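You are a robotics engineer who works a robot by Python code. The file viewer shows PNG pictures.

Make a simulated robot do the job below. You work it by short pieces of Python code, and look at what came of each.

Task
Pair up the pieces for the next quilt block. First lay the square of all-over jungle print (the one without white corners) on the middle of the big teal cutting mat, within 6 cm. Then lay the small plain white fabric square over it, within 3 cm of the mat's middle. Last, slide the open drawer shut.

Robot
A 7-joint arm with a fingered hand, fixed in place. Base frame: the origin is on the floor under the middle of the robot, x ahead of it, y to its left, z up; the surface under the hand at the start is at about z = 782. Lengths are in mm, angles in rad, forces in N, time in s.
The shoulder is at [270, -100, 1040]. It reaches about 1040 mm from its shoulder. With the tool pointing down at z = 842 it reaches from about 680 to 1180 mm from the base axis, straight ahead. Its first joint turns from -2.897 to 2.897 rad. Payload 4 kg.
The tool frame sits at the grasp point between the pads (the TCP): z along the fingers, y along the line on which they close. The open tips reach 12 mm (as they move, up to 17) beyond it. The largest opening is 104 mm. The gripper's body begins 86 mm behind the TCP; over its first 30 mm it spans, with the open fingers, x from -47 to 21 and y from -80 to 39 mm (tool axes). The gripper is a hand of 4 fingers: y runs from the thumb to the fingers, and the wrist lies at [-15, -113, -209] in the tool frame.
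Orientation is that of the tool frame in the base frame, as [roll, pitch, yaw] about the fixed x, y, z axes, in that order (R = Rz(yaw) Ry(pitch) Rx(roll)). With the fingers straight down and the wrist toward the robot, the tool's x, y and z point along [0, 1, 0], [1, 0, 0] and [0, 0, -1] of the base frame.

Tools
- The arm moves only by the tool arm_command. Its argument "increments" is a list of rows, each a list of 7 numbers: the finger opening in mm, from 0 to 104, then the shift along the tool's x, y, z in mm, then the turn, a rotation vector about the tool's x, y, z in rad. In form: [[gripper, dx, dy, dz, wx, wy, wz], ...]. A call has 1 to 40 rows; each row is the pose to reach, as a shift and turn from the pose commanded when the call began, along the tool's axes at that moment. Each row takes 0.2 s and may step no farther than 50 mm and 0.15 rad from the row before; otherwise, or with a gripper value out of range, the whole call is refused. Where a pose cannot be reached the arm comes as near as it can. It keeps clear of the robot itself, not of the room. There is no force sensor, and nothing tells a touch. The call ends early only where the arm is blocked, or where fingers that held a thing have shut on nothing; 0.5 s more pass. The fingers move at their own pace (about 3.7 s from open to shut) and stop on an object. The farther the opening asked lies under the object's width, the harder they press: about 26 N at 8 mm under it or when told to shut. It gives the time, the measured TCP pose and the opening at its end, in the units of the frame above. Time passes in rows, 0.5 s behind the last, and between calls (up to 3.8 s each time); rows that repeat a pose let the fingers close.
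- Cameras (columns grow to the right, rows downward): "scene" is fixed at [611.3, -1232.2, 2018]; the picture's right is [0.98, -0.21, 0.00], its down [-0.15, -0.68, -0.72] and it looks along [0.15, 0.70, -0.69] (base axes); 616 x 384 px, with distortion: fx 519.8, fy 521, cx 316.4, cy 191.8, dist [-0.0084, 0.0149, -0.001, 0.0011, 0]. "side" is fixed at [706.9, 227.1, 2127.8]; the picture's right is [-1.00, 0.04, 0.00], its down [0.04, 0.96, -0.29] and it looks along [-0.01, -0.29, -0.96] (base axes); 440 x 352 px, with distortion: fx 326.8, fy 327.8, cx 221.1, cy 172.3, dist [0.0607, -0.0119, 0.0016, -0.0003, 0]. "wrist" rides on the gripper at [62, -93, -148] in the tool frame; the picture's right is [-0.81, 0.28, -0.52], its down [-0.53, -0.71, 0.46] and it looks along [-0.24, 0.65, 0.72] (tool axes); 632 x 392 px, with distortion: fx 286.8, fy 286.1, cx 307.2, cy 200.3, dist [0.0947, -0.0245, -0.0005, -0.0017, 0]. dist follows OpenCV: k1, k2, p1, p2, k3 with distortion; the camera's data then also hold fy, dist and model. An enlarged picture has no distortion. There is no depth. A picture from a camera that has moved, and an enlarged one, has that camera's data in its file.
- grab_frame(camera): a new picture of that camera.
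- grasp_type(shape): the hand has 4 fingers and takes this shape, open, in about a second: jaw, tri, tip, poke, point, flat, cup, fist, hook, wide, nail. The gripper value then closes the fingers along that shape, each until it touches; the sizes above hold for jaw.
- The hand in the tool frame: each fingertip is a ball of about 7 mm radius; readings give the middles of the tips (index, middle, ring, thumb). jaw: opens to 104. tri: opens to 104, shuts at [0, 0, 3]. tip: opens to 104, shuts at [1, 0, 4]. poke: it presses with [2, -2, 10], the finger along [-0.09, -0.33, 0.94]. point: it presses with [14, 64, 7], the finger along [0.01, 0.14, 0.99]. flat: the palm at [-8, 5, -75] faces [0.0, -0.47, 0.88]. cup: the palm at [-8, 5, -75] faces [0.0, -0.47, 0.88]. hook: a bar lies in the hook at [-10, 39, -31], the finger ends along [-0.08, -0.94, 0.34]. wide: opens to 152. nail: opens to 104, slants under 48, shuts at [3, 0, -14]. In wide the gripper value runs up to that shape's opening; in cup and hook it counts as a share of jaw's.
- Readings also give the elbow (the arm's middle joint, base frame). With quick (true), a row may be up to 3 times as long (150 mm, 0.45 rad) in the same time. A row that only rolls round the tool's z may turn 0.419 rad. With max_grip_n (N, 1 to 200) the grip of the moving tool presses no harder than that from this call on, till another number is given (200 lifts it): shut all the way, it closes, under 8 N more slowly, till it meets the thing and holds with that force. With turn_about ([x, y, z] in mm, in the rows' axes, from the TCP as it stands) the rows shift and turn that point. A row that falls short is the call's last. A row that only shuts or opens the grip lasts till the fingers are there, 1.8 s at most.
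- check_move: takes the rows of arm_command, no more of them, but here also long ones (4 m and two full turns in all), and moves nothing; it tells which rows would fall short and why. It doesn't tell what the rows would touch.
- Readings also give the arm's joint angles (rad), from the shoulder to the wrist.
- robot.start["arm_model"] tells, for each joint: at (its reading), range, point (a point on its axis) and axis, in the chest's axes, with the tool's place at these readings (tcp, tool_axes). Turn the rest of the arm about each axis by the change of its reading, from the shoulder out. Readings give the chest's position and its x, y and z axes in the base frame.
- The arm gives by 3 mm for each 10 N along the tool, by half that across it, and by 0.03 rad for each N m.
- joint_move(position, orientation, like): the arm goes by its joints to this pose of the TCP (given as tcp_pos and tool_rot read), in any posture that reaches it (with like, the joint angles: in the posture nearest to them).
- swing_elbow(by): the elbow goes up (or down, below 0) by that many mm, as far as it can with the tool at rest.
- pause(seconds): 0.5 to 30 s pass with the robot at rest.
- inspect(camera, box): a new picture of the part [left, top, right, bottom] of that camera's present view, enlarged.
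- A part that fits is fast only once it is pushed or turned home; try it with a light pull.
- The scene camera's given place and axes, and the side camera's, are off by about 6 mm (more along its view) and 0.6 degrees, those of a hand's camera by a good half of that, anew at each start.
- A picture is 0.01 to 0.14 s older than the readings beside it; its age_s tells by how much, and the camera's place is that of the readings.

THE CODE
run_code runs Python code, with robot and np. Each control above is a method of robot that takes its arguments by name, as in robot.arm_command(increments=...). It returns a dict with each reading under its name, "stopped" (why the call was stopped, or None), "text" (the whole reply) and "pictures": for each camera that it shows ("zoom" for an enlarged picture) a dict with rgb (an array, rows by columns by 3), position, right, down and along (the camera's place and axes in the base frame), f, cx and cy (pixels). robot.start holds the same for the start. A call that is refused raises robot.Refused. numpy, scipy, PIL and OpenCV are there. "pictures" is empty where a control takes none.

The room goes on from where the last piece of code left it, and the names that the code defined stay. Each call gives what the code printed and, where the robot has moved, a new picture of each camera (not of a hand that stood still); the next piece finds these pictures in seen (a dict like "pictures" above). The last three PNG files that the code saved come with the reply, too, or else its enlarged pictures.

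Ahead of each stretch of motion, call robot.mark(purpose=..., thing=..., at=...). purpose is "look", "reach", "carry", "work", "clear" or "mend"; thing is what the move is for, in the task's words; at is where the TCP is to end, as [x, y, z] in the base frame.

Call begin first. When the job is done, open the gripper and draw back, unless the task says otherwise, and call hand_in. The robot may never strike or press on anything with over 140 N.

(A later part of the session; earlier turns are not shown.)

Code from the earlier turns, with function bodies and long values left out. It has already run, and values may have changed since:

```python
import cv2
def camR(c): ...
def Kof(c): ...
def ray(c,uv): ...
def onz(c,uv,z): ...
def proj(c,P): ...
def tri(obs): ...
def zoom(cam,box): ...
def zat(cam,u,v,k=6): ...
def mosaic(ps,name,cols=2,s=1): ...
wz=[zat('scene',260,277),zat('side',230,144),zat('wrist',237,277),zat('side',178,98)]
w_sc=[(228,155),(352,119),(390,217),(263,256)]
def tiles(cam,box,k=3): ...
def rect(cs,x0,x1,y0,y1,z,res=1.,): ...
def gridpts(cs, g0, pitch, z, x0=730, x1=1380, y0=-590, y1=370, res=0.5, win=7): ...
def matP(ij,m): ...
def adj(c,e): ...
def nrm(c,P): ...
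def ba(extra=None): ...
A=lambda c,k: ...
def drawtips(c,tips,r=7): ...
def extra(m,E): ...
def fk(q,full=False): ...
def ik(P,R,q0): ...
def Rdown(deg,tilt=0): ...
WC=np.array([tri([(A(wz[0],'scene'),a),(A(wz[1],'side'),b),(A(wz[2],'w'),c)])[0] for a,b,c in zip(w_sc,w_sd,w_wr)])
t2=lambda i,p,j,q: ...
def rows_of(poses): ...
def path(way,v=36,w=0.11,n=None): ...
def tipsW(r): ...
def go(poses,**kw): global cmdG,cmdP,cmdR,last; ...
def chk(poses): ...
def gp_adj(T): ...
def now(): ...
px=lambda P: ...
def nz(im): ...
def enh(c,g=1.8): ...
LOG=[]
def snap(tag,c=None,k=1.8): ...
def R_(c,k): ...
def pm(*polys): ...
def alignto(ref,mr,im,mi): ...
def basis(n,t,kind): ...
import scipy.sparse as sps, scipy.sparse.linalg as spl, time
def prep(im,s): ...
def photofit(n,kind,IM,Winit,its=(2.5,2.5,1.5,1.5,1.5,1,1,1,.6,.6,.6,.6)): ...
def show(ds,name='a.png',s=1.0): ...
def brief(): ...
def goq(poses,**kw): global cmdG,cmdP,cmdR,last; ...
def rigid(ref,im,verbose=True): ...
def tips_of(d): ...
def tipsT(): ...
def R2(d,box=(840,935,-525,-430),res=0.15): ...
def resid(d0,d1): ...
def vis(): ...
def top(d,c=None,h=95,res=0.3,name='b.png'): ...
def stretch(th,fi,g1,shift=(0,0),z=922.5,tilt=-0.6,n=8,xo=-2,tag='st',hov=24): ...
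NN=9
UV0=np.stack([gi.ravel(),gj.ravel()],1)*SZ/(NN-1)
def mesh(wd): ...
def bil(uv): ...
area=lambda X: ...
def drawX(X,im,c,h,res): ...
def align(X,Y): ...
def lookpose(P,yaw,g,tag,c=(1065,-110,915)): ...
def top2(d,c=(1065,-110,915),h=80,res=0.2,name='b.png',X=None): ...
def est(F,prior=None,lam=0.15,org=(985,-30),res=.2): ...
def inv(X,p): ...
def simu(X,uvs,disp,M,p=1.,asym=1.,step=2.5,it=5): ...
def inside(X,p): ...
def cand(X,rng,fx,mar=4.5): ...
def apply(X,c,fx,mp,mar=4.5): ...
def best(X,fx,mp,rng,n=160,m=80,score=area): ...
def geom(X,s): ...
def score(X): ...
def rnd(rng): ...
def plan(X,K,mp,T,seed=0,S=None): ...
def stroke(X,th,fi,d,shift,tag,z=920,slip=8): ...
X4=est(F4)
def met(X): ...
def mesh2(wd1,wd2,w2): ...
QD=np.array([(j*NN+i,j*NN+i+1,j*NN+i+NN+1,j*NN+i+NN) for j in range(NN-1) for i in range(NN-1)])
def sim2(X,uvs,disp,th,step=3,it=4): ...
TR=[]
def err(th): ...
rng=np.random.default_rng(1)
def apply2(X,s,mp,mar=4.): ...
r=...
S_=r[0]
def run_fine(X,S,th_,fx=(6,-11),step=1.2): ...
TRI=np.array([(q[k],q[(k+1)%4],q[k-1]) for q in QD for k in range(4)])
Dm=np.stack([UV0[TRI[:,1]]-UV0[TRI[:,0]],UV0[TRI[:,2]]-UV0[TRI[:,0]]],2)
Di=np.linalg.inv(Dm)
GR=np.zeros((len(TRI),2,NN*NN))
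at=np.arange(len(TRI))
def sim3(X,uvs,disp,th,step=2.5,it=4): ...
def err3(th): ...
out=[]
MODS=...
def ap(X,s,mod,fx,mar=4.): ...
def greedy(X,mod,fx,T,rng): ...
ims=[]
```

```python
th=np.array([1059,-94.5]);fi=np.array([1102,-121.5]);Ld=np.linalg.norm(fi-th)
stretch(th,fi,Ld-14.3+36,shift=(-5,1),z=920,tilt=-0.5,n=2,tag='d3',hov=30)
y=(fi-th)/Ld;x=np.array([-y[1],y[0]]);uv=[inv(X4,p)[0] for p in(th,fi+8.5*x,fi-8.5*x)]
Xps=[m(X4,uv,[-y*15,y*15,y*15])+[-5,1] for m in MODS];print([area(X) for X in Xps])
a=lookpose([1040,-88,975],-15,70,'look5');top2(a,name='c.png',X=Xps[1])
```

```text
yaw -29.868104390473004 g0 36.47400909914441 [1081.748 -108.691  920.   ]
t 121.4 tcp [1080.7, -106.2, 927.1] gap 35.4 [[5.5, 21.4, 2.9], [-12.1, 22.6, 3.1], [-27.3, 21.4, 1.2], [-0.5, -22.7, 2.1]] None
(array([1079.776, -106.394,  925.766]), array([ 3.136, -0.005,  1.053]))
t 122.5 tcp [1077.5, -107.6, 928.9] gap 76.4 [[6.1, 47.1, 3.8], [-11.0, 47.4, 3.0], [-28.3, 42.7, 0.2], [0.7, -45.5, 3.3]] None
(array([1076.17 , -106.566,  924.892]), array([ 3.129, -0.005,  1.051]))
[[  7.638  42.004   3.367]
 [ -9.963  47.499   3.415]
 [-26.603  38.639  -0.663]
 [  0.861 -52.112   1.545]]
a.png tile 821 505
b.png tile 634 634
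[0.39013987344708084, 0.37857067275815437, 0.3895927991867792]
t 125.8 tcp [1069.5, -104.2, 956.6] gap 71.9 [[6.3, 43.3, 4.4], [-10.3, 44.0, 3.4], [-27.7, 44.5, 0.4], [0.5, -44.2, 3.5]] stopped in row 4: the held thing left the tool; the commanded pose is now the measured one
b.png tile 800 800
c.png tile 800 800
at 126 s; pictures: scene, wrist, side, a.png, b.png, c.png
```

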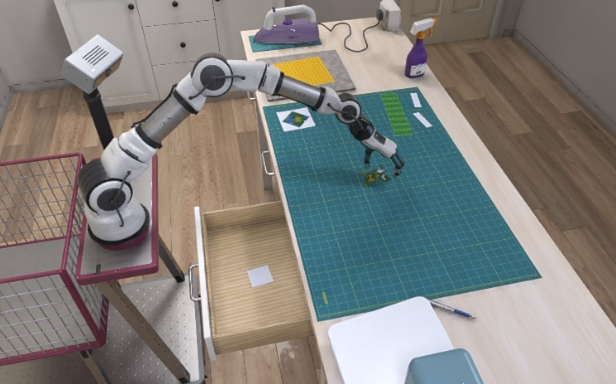

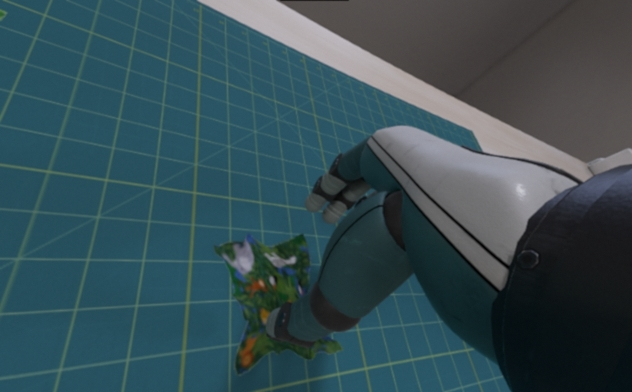

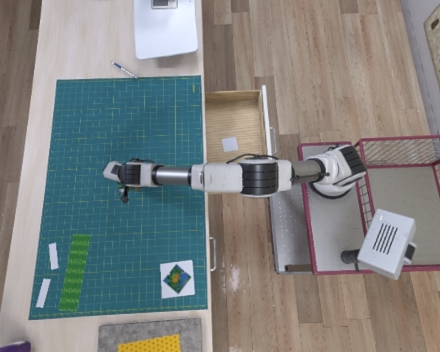

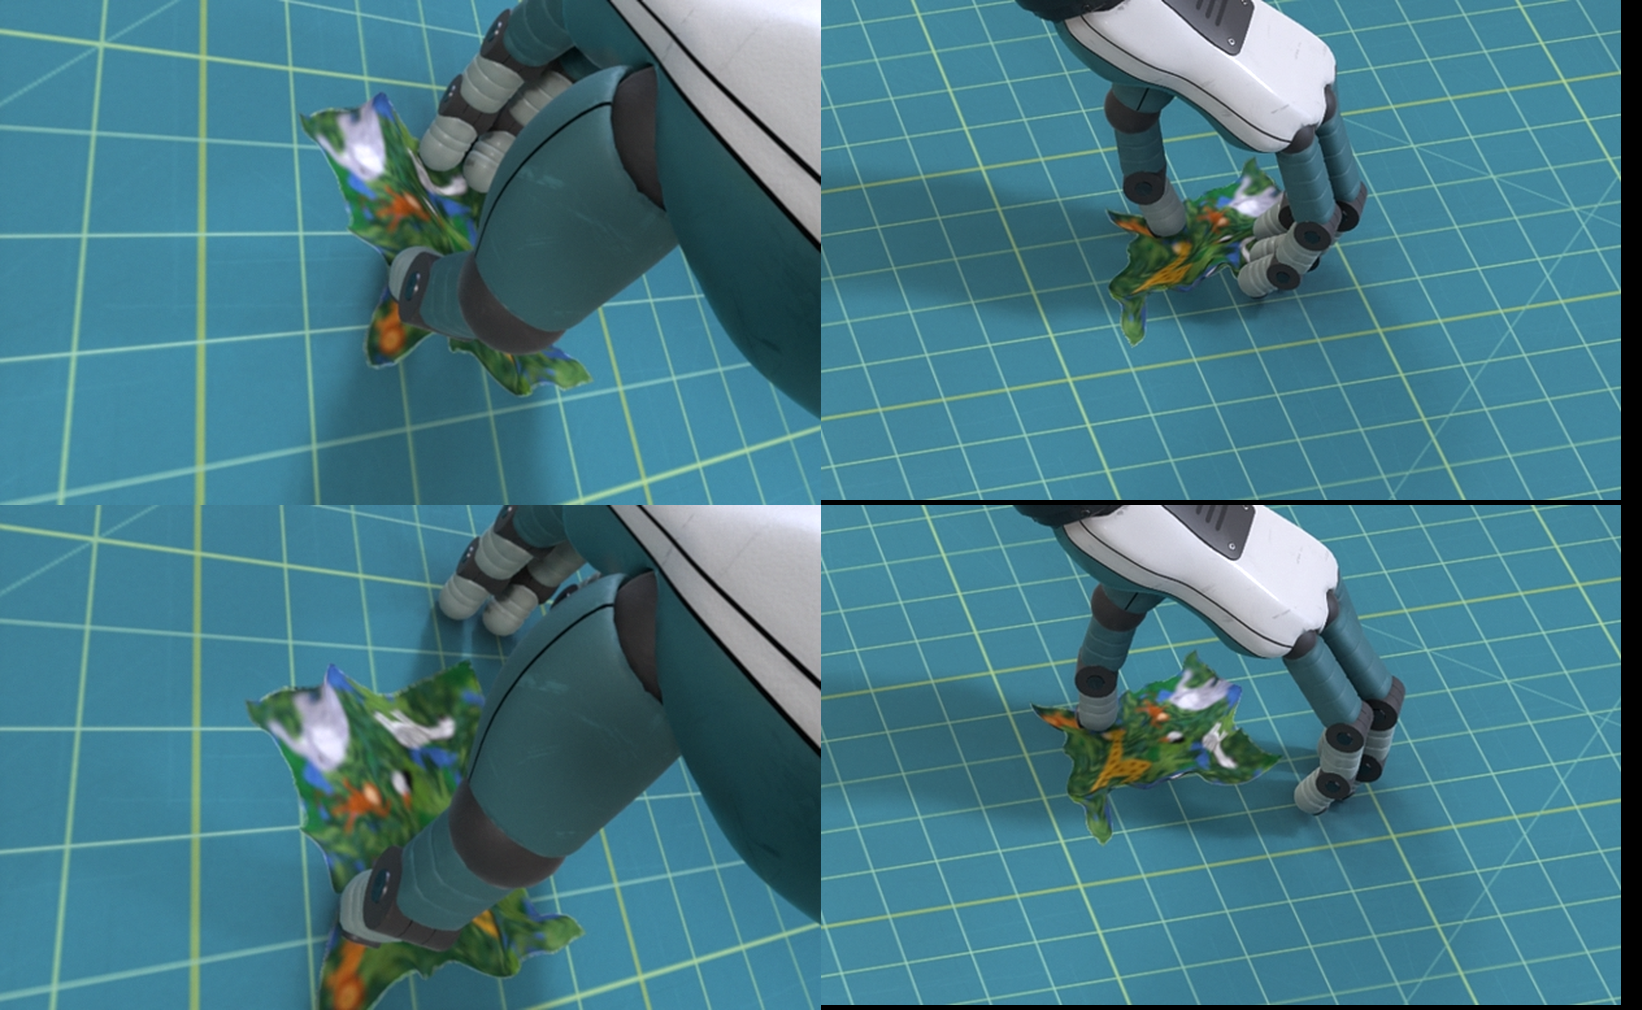

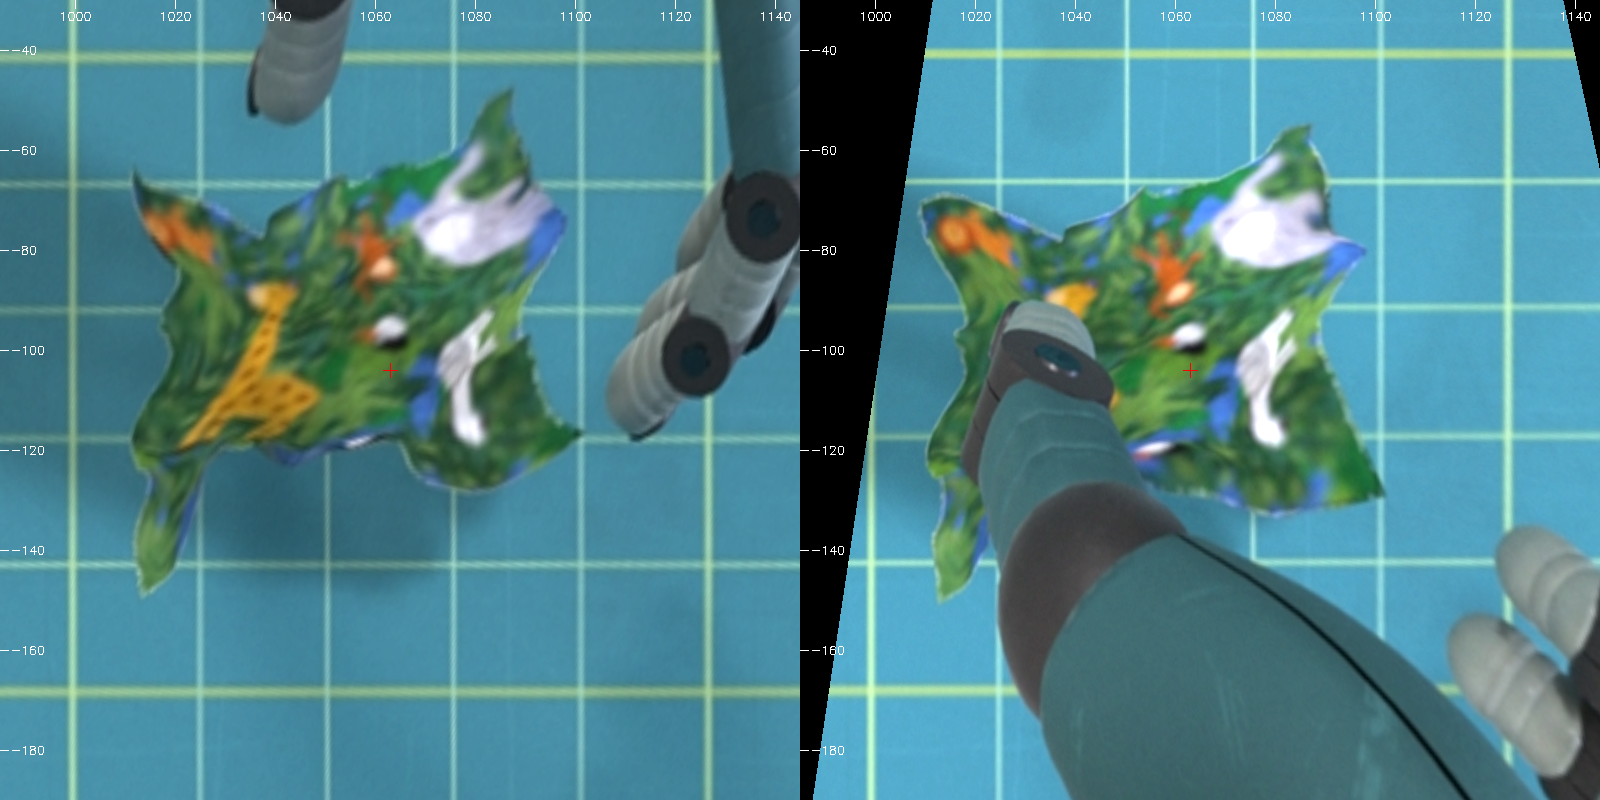

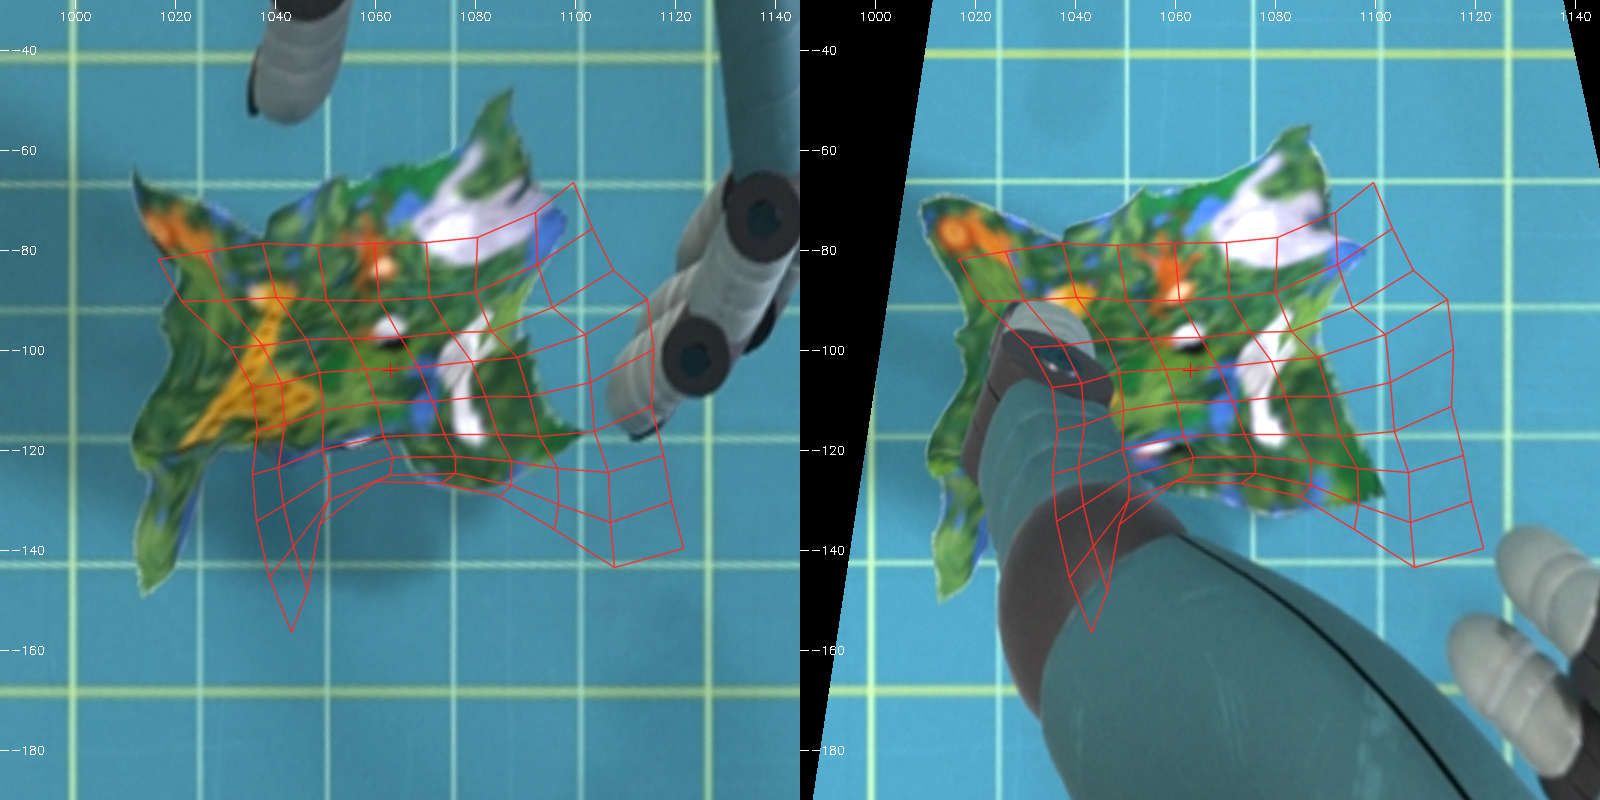

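```python
e=WC[1,:2]-WC[0,:2]+WC[2,:2]-WC[3,:2];yawW=np.degrees(np.arctan2(e[1],e[0]));EW=(WC[1]+WC[2])/2;print(yawW,EW)
RW=Rdown(yawW);PW=EW-2*RW[:,1]
robot.mark(purpose='reach',thing='small plain white fabric square',at=[float(PW[0]),float(PW[1]),780])
r=robot.grasp_type(shape='nail');cmdG=104.;print(r['fingertips'],r['tcp_pos'])
ps=path([(np.array([1000,-135,985.]),Rdown(-20),24),(np.array([715,-280,975.]),Rdown(5),24),(np.array([678,-294,915.]),RW,24),(np.r_[PW[:2],815],RW,24)],v=40)
ps=[(p,r,24) for p,r,g in ps]
print(np.array([p for p,_,_ in ps]).round());chk(ps)
```

```text
8.153368985510633 [ 682.677 -294.07   781.317]
[[-0.6, 57.3, 2.4], [-9.4, -3.9, -45.6], [-25.1, -7.6, -51.5], [-0.5, -58.3, 1.8]] [1069.6, -104.5, 956.9]
[[1059. -109.  962.]
 [1038. -118.  974.]
 [1004. -133.  985.]
 [ 970. -150.  985.]
 [ 935. -167.  985.]
 [ 901. -185.  984.]
 [ 867. -203.  984.]
 [ 833. -221.  983.]
 [ 799. -239.  981.]
 [ 765. -257.  979.]
 [ 731. -273.  977.]
 [ 699. -286.  963.]
 [ 681. -293.  930.]
 [ 678. -294.  892.]
 [ 679. -294.  853.]
 [ 680. -294.  828.]
 [ 681. -294.  815.]]
17 every row is in reach
fingertips at the last pose, as now bent (base frame): [[738.0, -285.0, 813.0], [678.0, -302.0, 861.0], [677.0, -319.0, 866.0], [624.0, -301.0, 813.0]]
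at 127 s; pictures: scene, wrist, side
```

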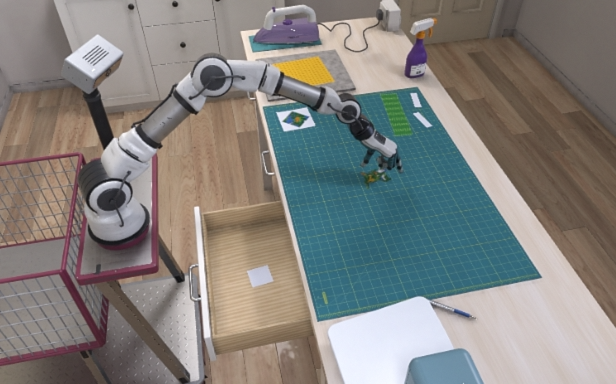

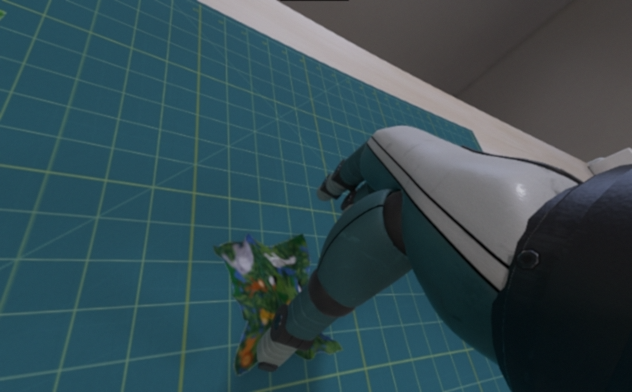

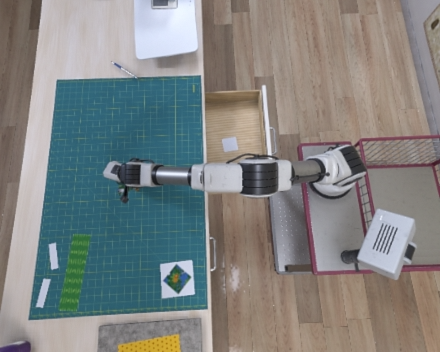

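```python
go(ps,max_grip_n=20)
a=snap('w hover',np.r_[PW[:2],795],2.5);print(a['now']);print(tipsT())
mosaic([enh(a['w'],1.5),enh(a['scene'],1.1),enh(a['side'],1.2)],'a.png',2,1.5)
```

```text
time_s: 130.7
tcp_pos: [679.8, -292.0, 815.1]
tool_rot: [-3.139, -0.001, 1.711]
finger_gap: 24.4
shape: nail
fingertips: [[2.7, 18.8, -14.5], [-9.5, -4.1, -46.8], [-24.9, -7.4, -55.6], [2.1, -20.3, -14.7]]
joint angles: [1.379, 0.754, 0.876, 2.384, 0.241, -0.222, -1.173]
elbow: [361.8, -397.0, 1332.4]
joints allow a turn about the tool's z of: [6.283, -3.665]
chest position: [271.6, -2.0, 1040.0]
chest axes: [[1.0, 0.0, -0.0015], [0.0, 1.0, 0.0018], [0.0015, -0.0018, 1.0]]
stopped None | err [-0.897  2.353  0.1  ] | tips
 [[ 698.077 -286.708  829.554]
 [ 677.195 -302.009  861.901]
 [ 676.103 -317.725  870.694]
 [ 659.446 -292.767  829.855]]
(array([ 680.983, -292.979,  813.394]), array([-3.139, -0.002,  1.711]))
[[  4.683  19.161 -14.   ]
 [ -7.187  -3.754 -47.   ]
 [-24.015  -6.165 -55.   ]
 [  3.143 -19.448 -15.   ]]
a.png tile 948 583
at 131 s; pictures: scene, wrist, side, a.png
```

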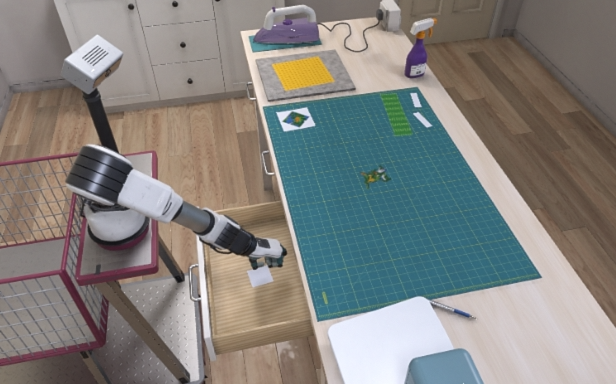

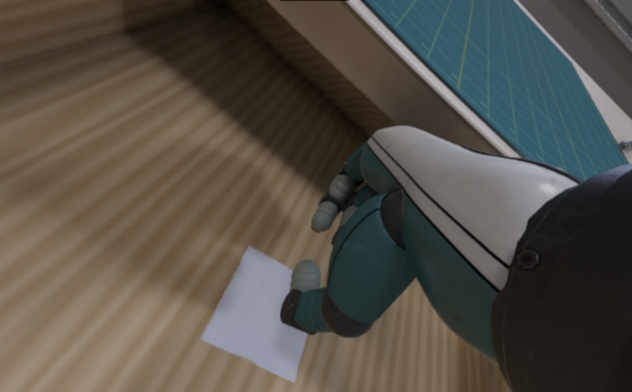

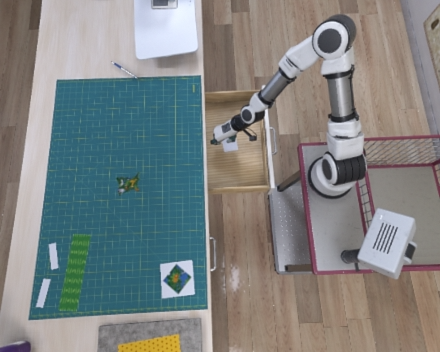

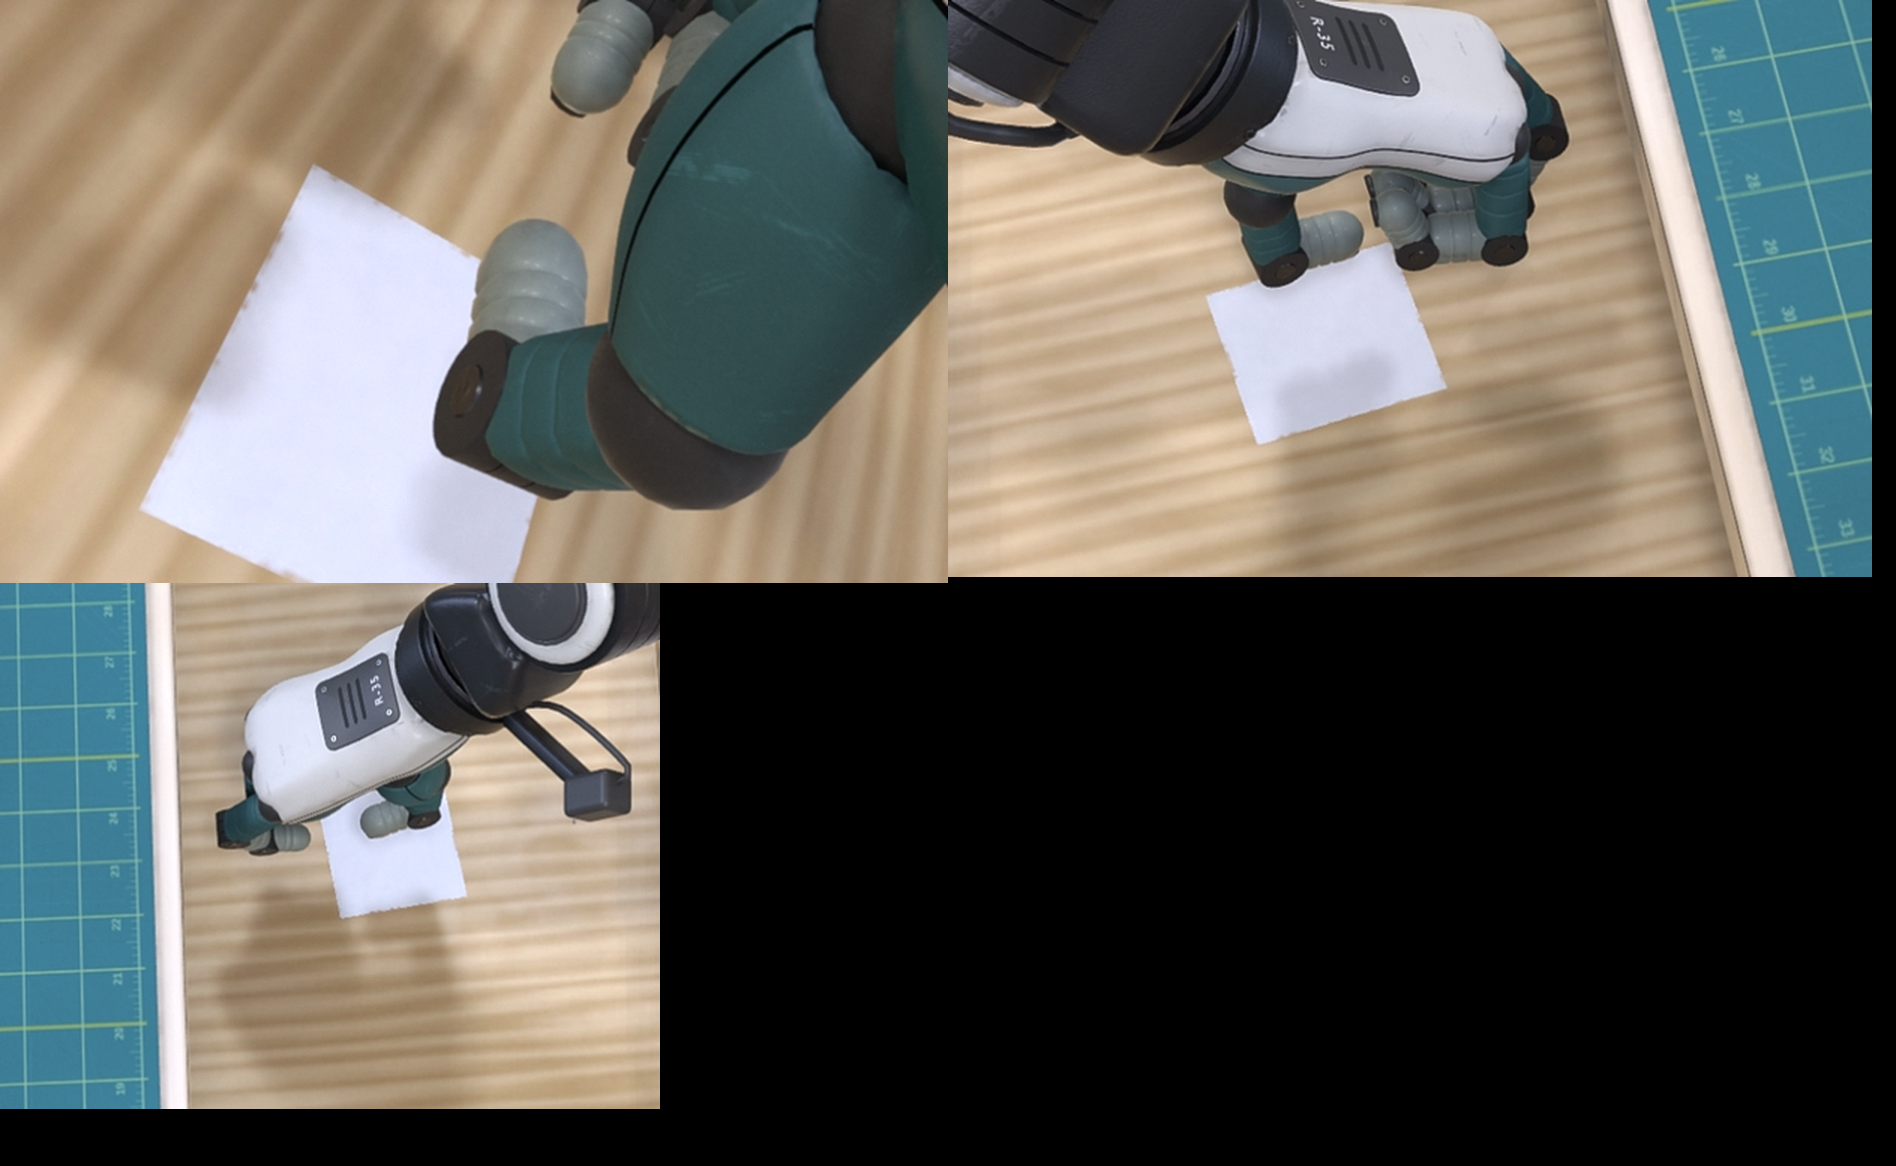

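```python
z1=zat('wrist',322,222,6);z2=zat('wrist',305,280,6);z3=zat('scene',268,262)
mosaic([enh(z1,2),enh(z2,2),cv2.resize(enh(z3,1.5)[130:240,200:380],None,fx=3.5,fy=3.5,interpolation=cv2.INTER_CUBIC)],'a.png',2,1.4)
cw=A(a['w'],'w')
for p,k in(((314/1.5,164/1.5),1),((140/1.5,511/1.5),0)): print(onz(cw,p,781.5),WC[k],tri([(cw,p),(A(wz[0],'scene'),w_sc[k])]))
print(onz(A(seen['wrist'],'w'),(294,381),781.5),WC[3])
```

```text
a.png tile 884 544
[ 677.377 -262.015  781.5  ] [ 678.16  -262.63   781.057] (array([ 678.097, -261.904,  780.939]), [0.4, 0.4])
[ 614.516 -271.032  781.5  ] [ 615.471 -271.662  781.271] (array([ 615.163, -270.91 ,  781.534]), [0.7, 0.7])
[ 624.258 -333.035  781.5  ] [ 624.577 -334.43   780.99 ]
at 131 s; pictures: a.png
```

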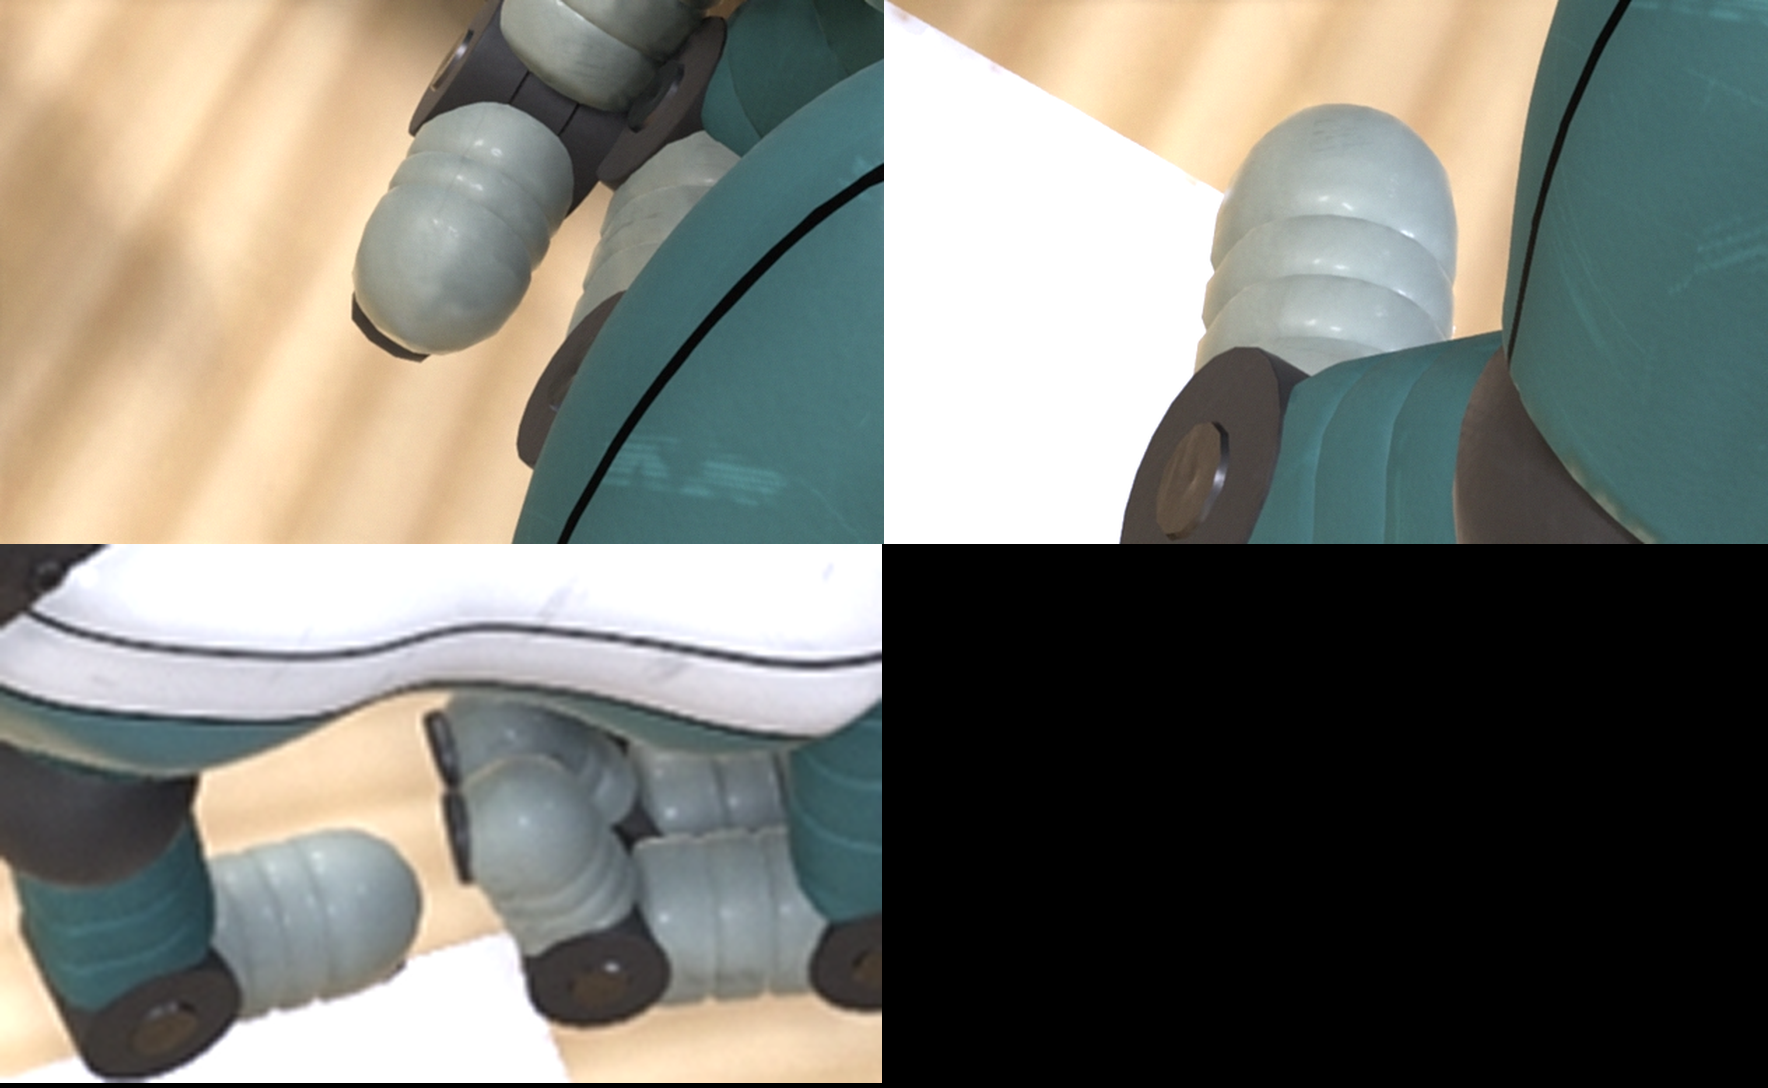

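```python
PN=np.r_[(EW-12.5*RW[:,1]-3.5*RW[:,0])[:2],773.8]
robot.mark(purpose='reach',thing='small plain white fabric square',at=list(map(float,PN)))
goq(path([(PN+[0,0,14],RW,24),(PN,RW,24)],v=10))
a=snap('w down',np.r_[PN[:2],785],2.5);print(a['now']);print(tipsT())
goq([(PN,RW,g) for g in (20,16,12)],max_grip_n=8)
b=snap('w 12',np.r_[PN[:2],785],2.5);print(b['now']);print(tipsT())
def show3(ds,name='a.png',s=1.1):
    t=[]
    for d in ds: t+=[enh(d['w'],1.25),cv2.resize(enh(d['scene'],1.05)[70:300,124:492],(616,385),interpolation=cv2.INTER_CUBIC),cv2.resize(enh(d['side'],1.1)[90:260,110:330],(498,385),interpolation=cv2.INTER_CUBIC)]
    mosaic(t,name,3,s)
show3([a,b],s=1)
```

```text
t 132.5 tcp [671.6, -298.4, 774.4] gap 24.5 [[2.7, 18.8, -14.5], [-9.5, -4.1, -46.8], [-24.9, -7.4, -55.6], [2.1, -20.3, -14.7]] None
(array([ 671.966, -298.416,  773.66 ]), array([-3.14 , -0.001,  1.709]))
[[  4.652  19.053 -13.2  ]
 [ -7.218  -3.862 -46.2  ]
 [-23.056  -6.131 -54.2  ]
 [  3.112 -19.556 -14.2  ]]
t 133.8 tcp [671.5, -298.5, 774.0] gap 11.0 [[2.7, 11.0, -14.8], [-8.1, -4.1, -51.9], [-24.8, -7.7, -58.0], [2.9, -12.2, -16.4]] None
(array([ 671.822, -298.464,  773.513]), array([-3.14 , -0.001,  1.708]))
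[[  4.513  12.972 -14.2  ]
 [ -7.218  -3.862 -50.2  ]
 [-23.056  -6.131 -56.2  ]
 [  4.099 -12.343 -15.2  ]]
a.png tile 632 389
at 134 s; pictures: scene, wrist, side, a.png
```

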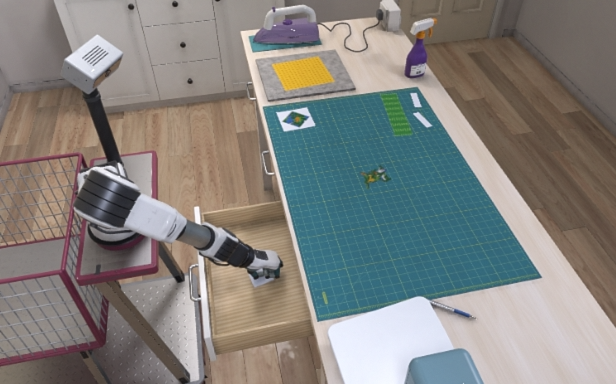

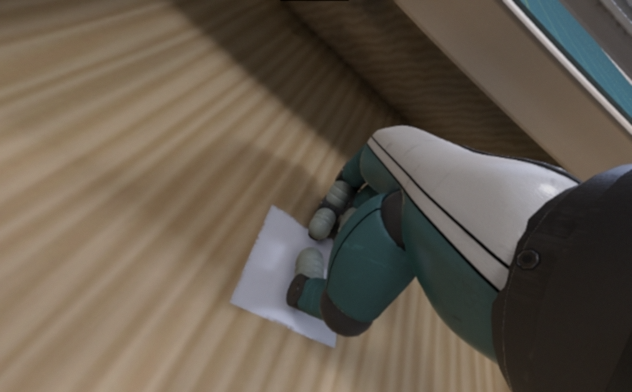

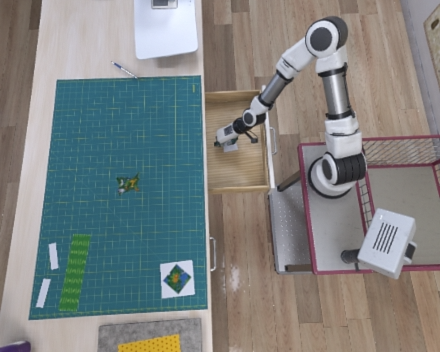

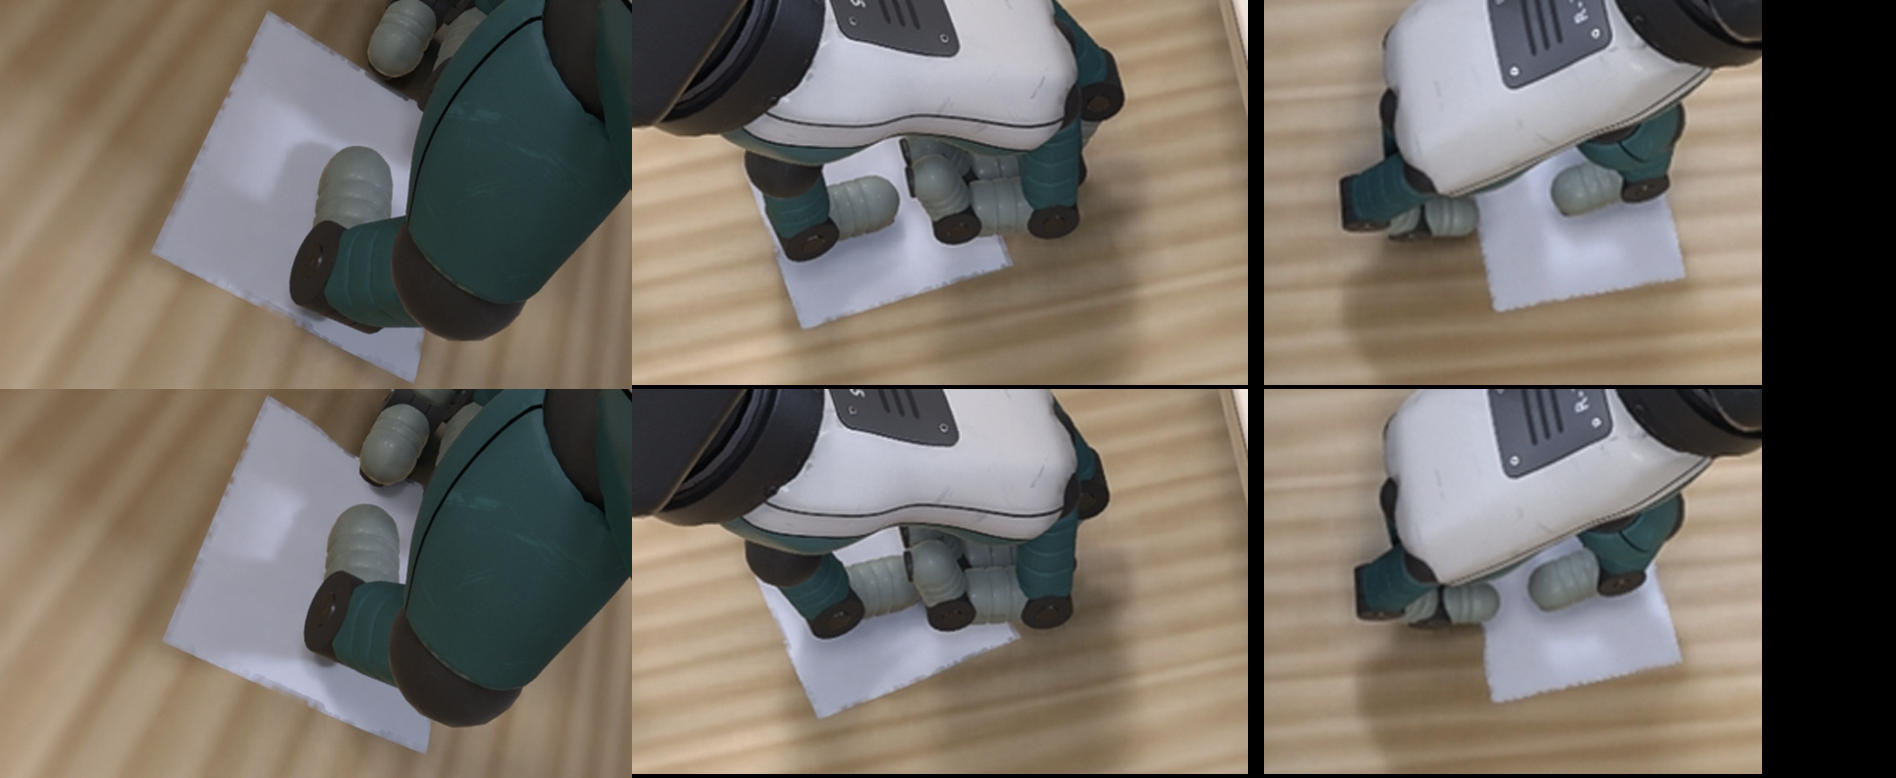

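```python
z1=zat('wrist',312,240,6);z2=zat('wrist',285,275,2.3)
mosaic([enh(z1,1.6),enh(z2,1.4)],'a.png',2,1.4)
def topw(ds,name='b.png',c=(655,-298,781.3),h=50,res=.2):
    t=[]
    for d in ds: t+=[enh(rect([A(d[k],k)],c[0]-h,c[0]+h,c[1]-h,c[1]+h,c[2],res),1.2) for k in('scene','side','w')]
    mosaic(t,name,3)
topw([a,b])
```

```text
a.png tile 884 544
b.png tile 500 500
at 134 s; pictures: a.png, b.png
```

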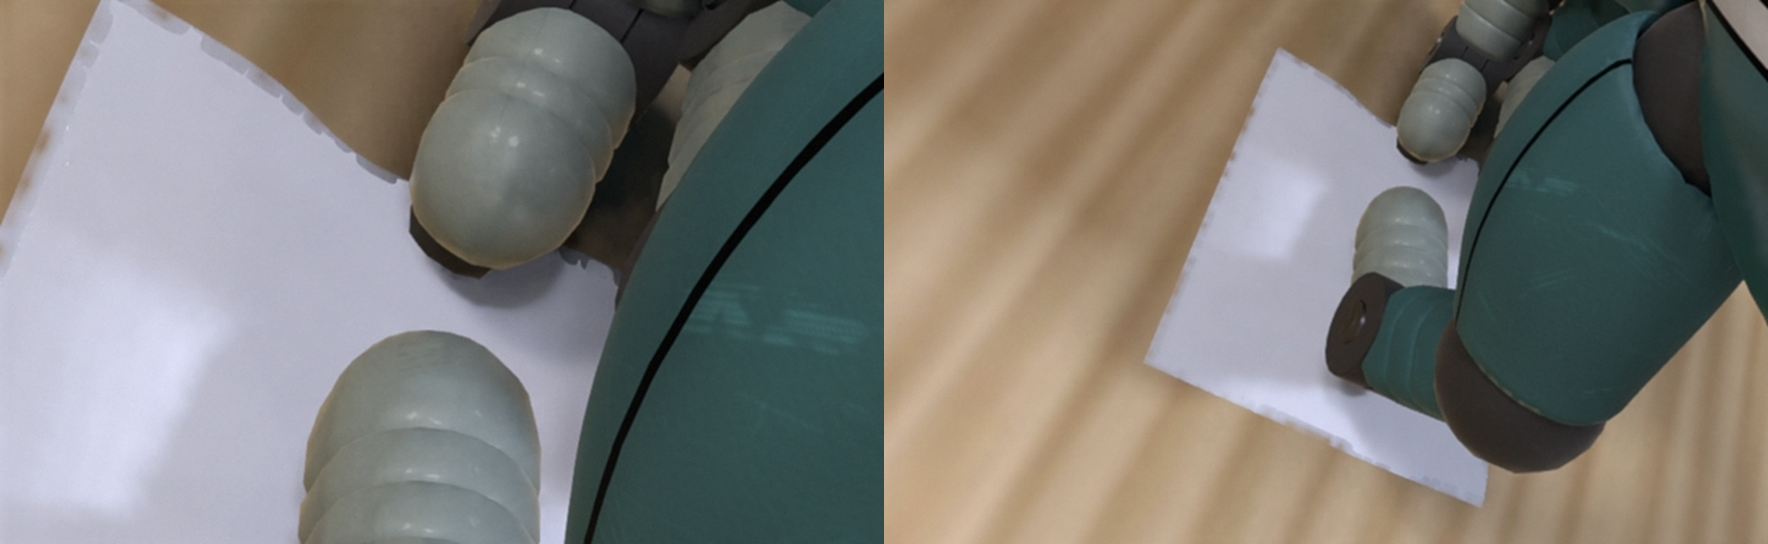

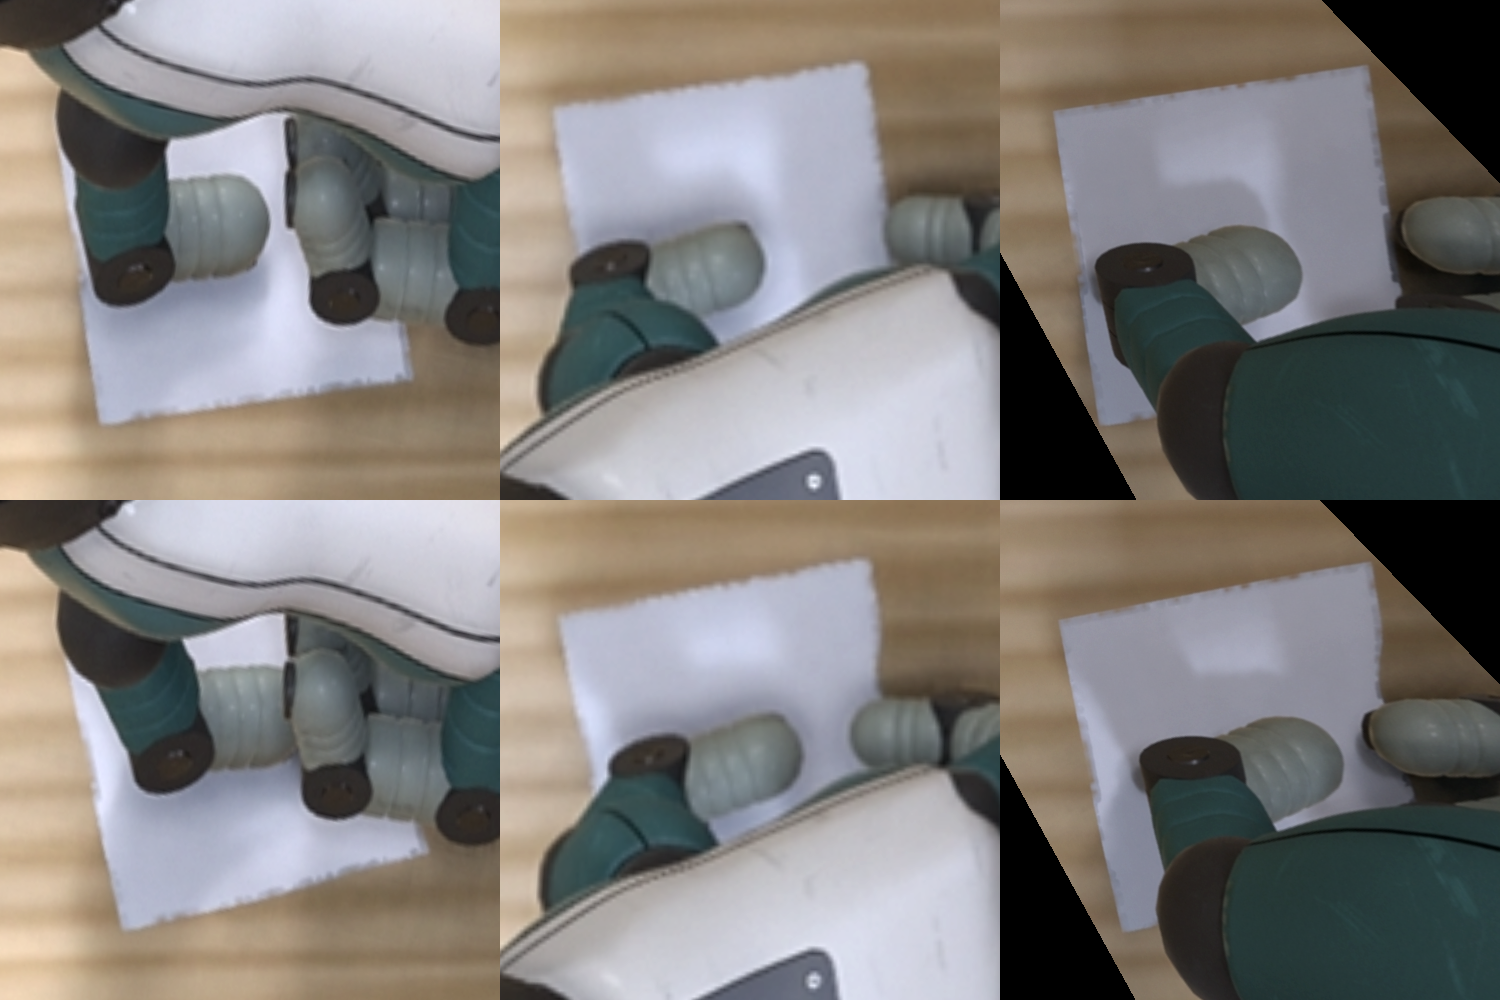

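```python
robot.mark(purpose='mend',thing='small plain white fabric square',at=[float(PN[0]+2),float(PN[1]),771])
RW2=Rdown(yawW+1,1.0);PN2=PN+2*RW[:,1];PN2[2]=768.5
goq([(PN+[0,0,5],RW,12),(PN+[0.5,0,6],RW,24),(PN2+[0,0,10],RW2,24),(PN2+[0,0,6],RW2,24),(PN2+[0,0,2],RW2,24),(PN2,RW2,24)])
a=snap('w down2',np.r_[PN[:2],785],2.5);print(a['now']);print(tipsT())
show3([a],s=1);mosaic([enh(zat('wrist',312,235,6),1.6)],'b.png',1,1.4)
```

```text
t 135.6 tcp [673.3, -298.0, 774.5] gap 25.9 [[2.8, 18.6, -15.0], [-9.3, -4.2, -47.7], [-25.6, -6.3, -55.4], [2.5, -19.0, -16.5]] None
(array([ 674.141, -298.737,  772.775]), array([-3.125, -0.002,  1.726]))
[[  4.864  19.996 -14.851]
 [ -7.592  -3.854 -47.44 ]
 [-23.388  -6.538 -55.394]
 [  3.998 -18.645 -15.177]]
a.png tile 632 389
b.png tile 884 544
at 136 s; pictures: scene, wrist, side, a.png, b.png
```

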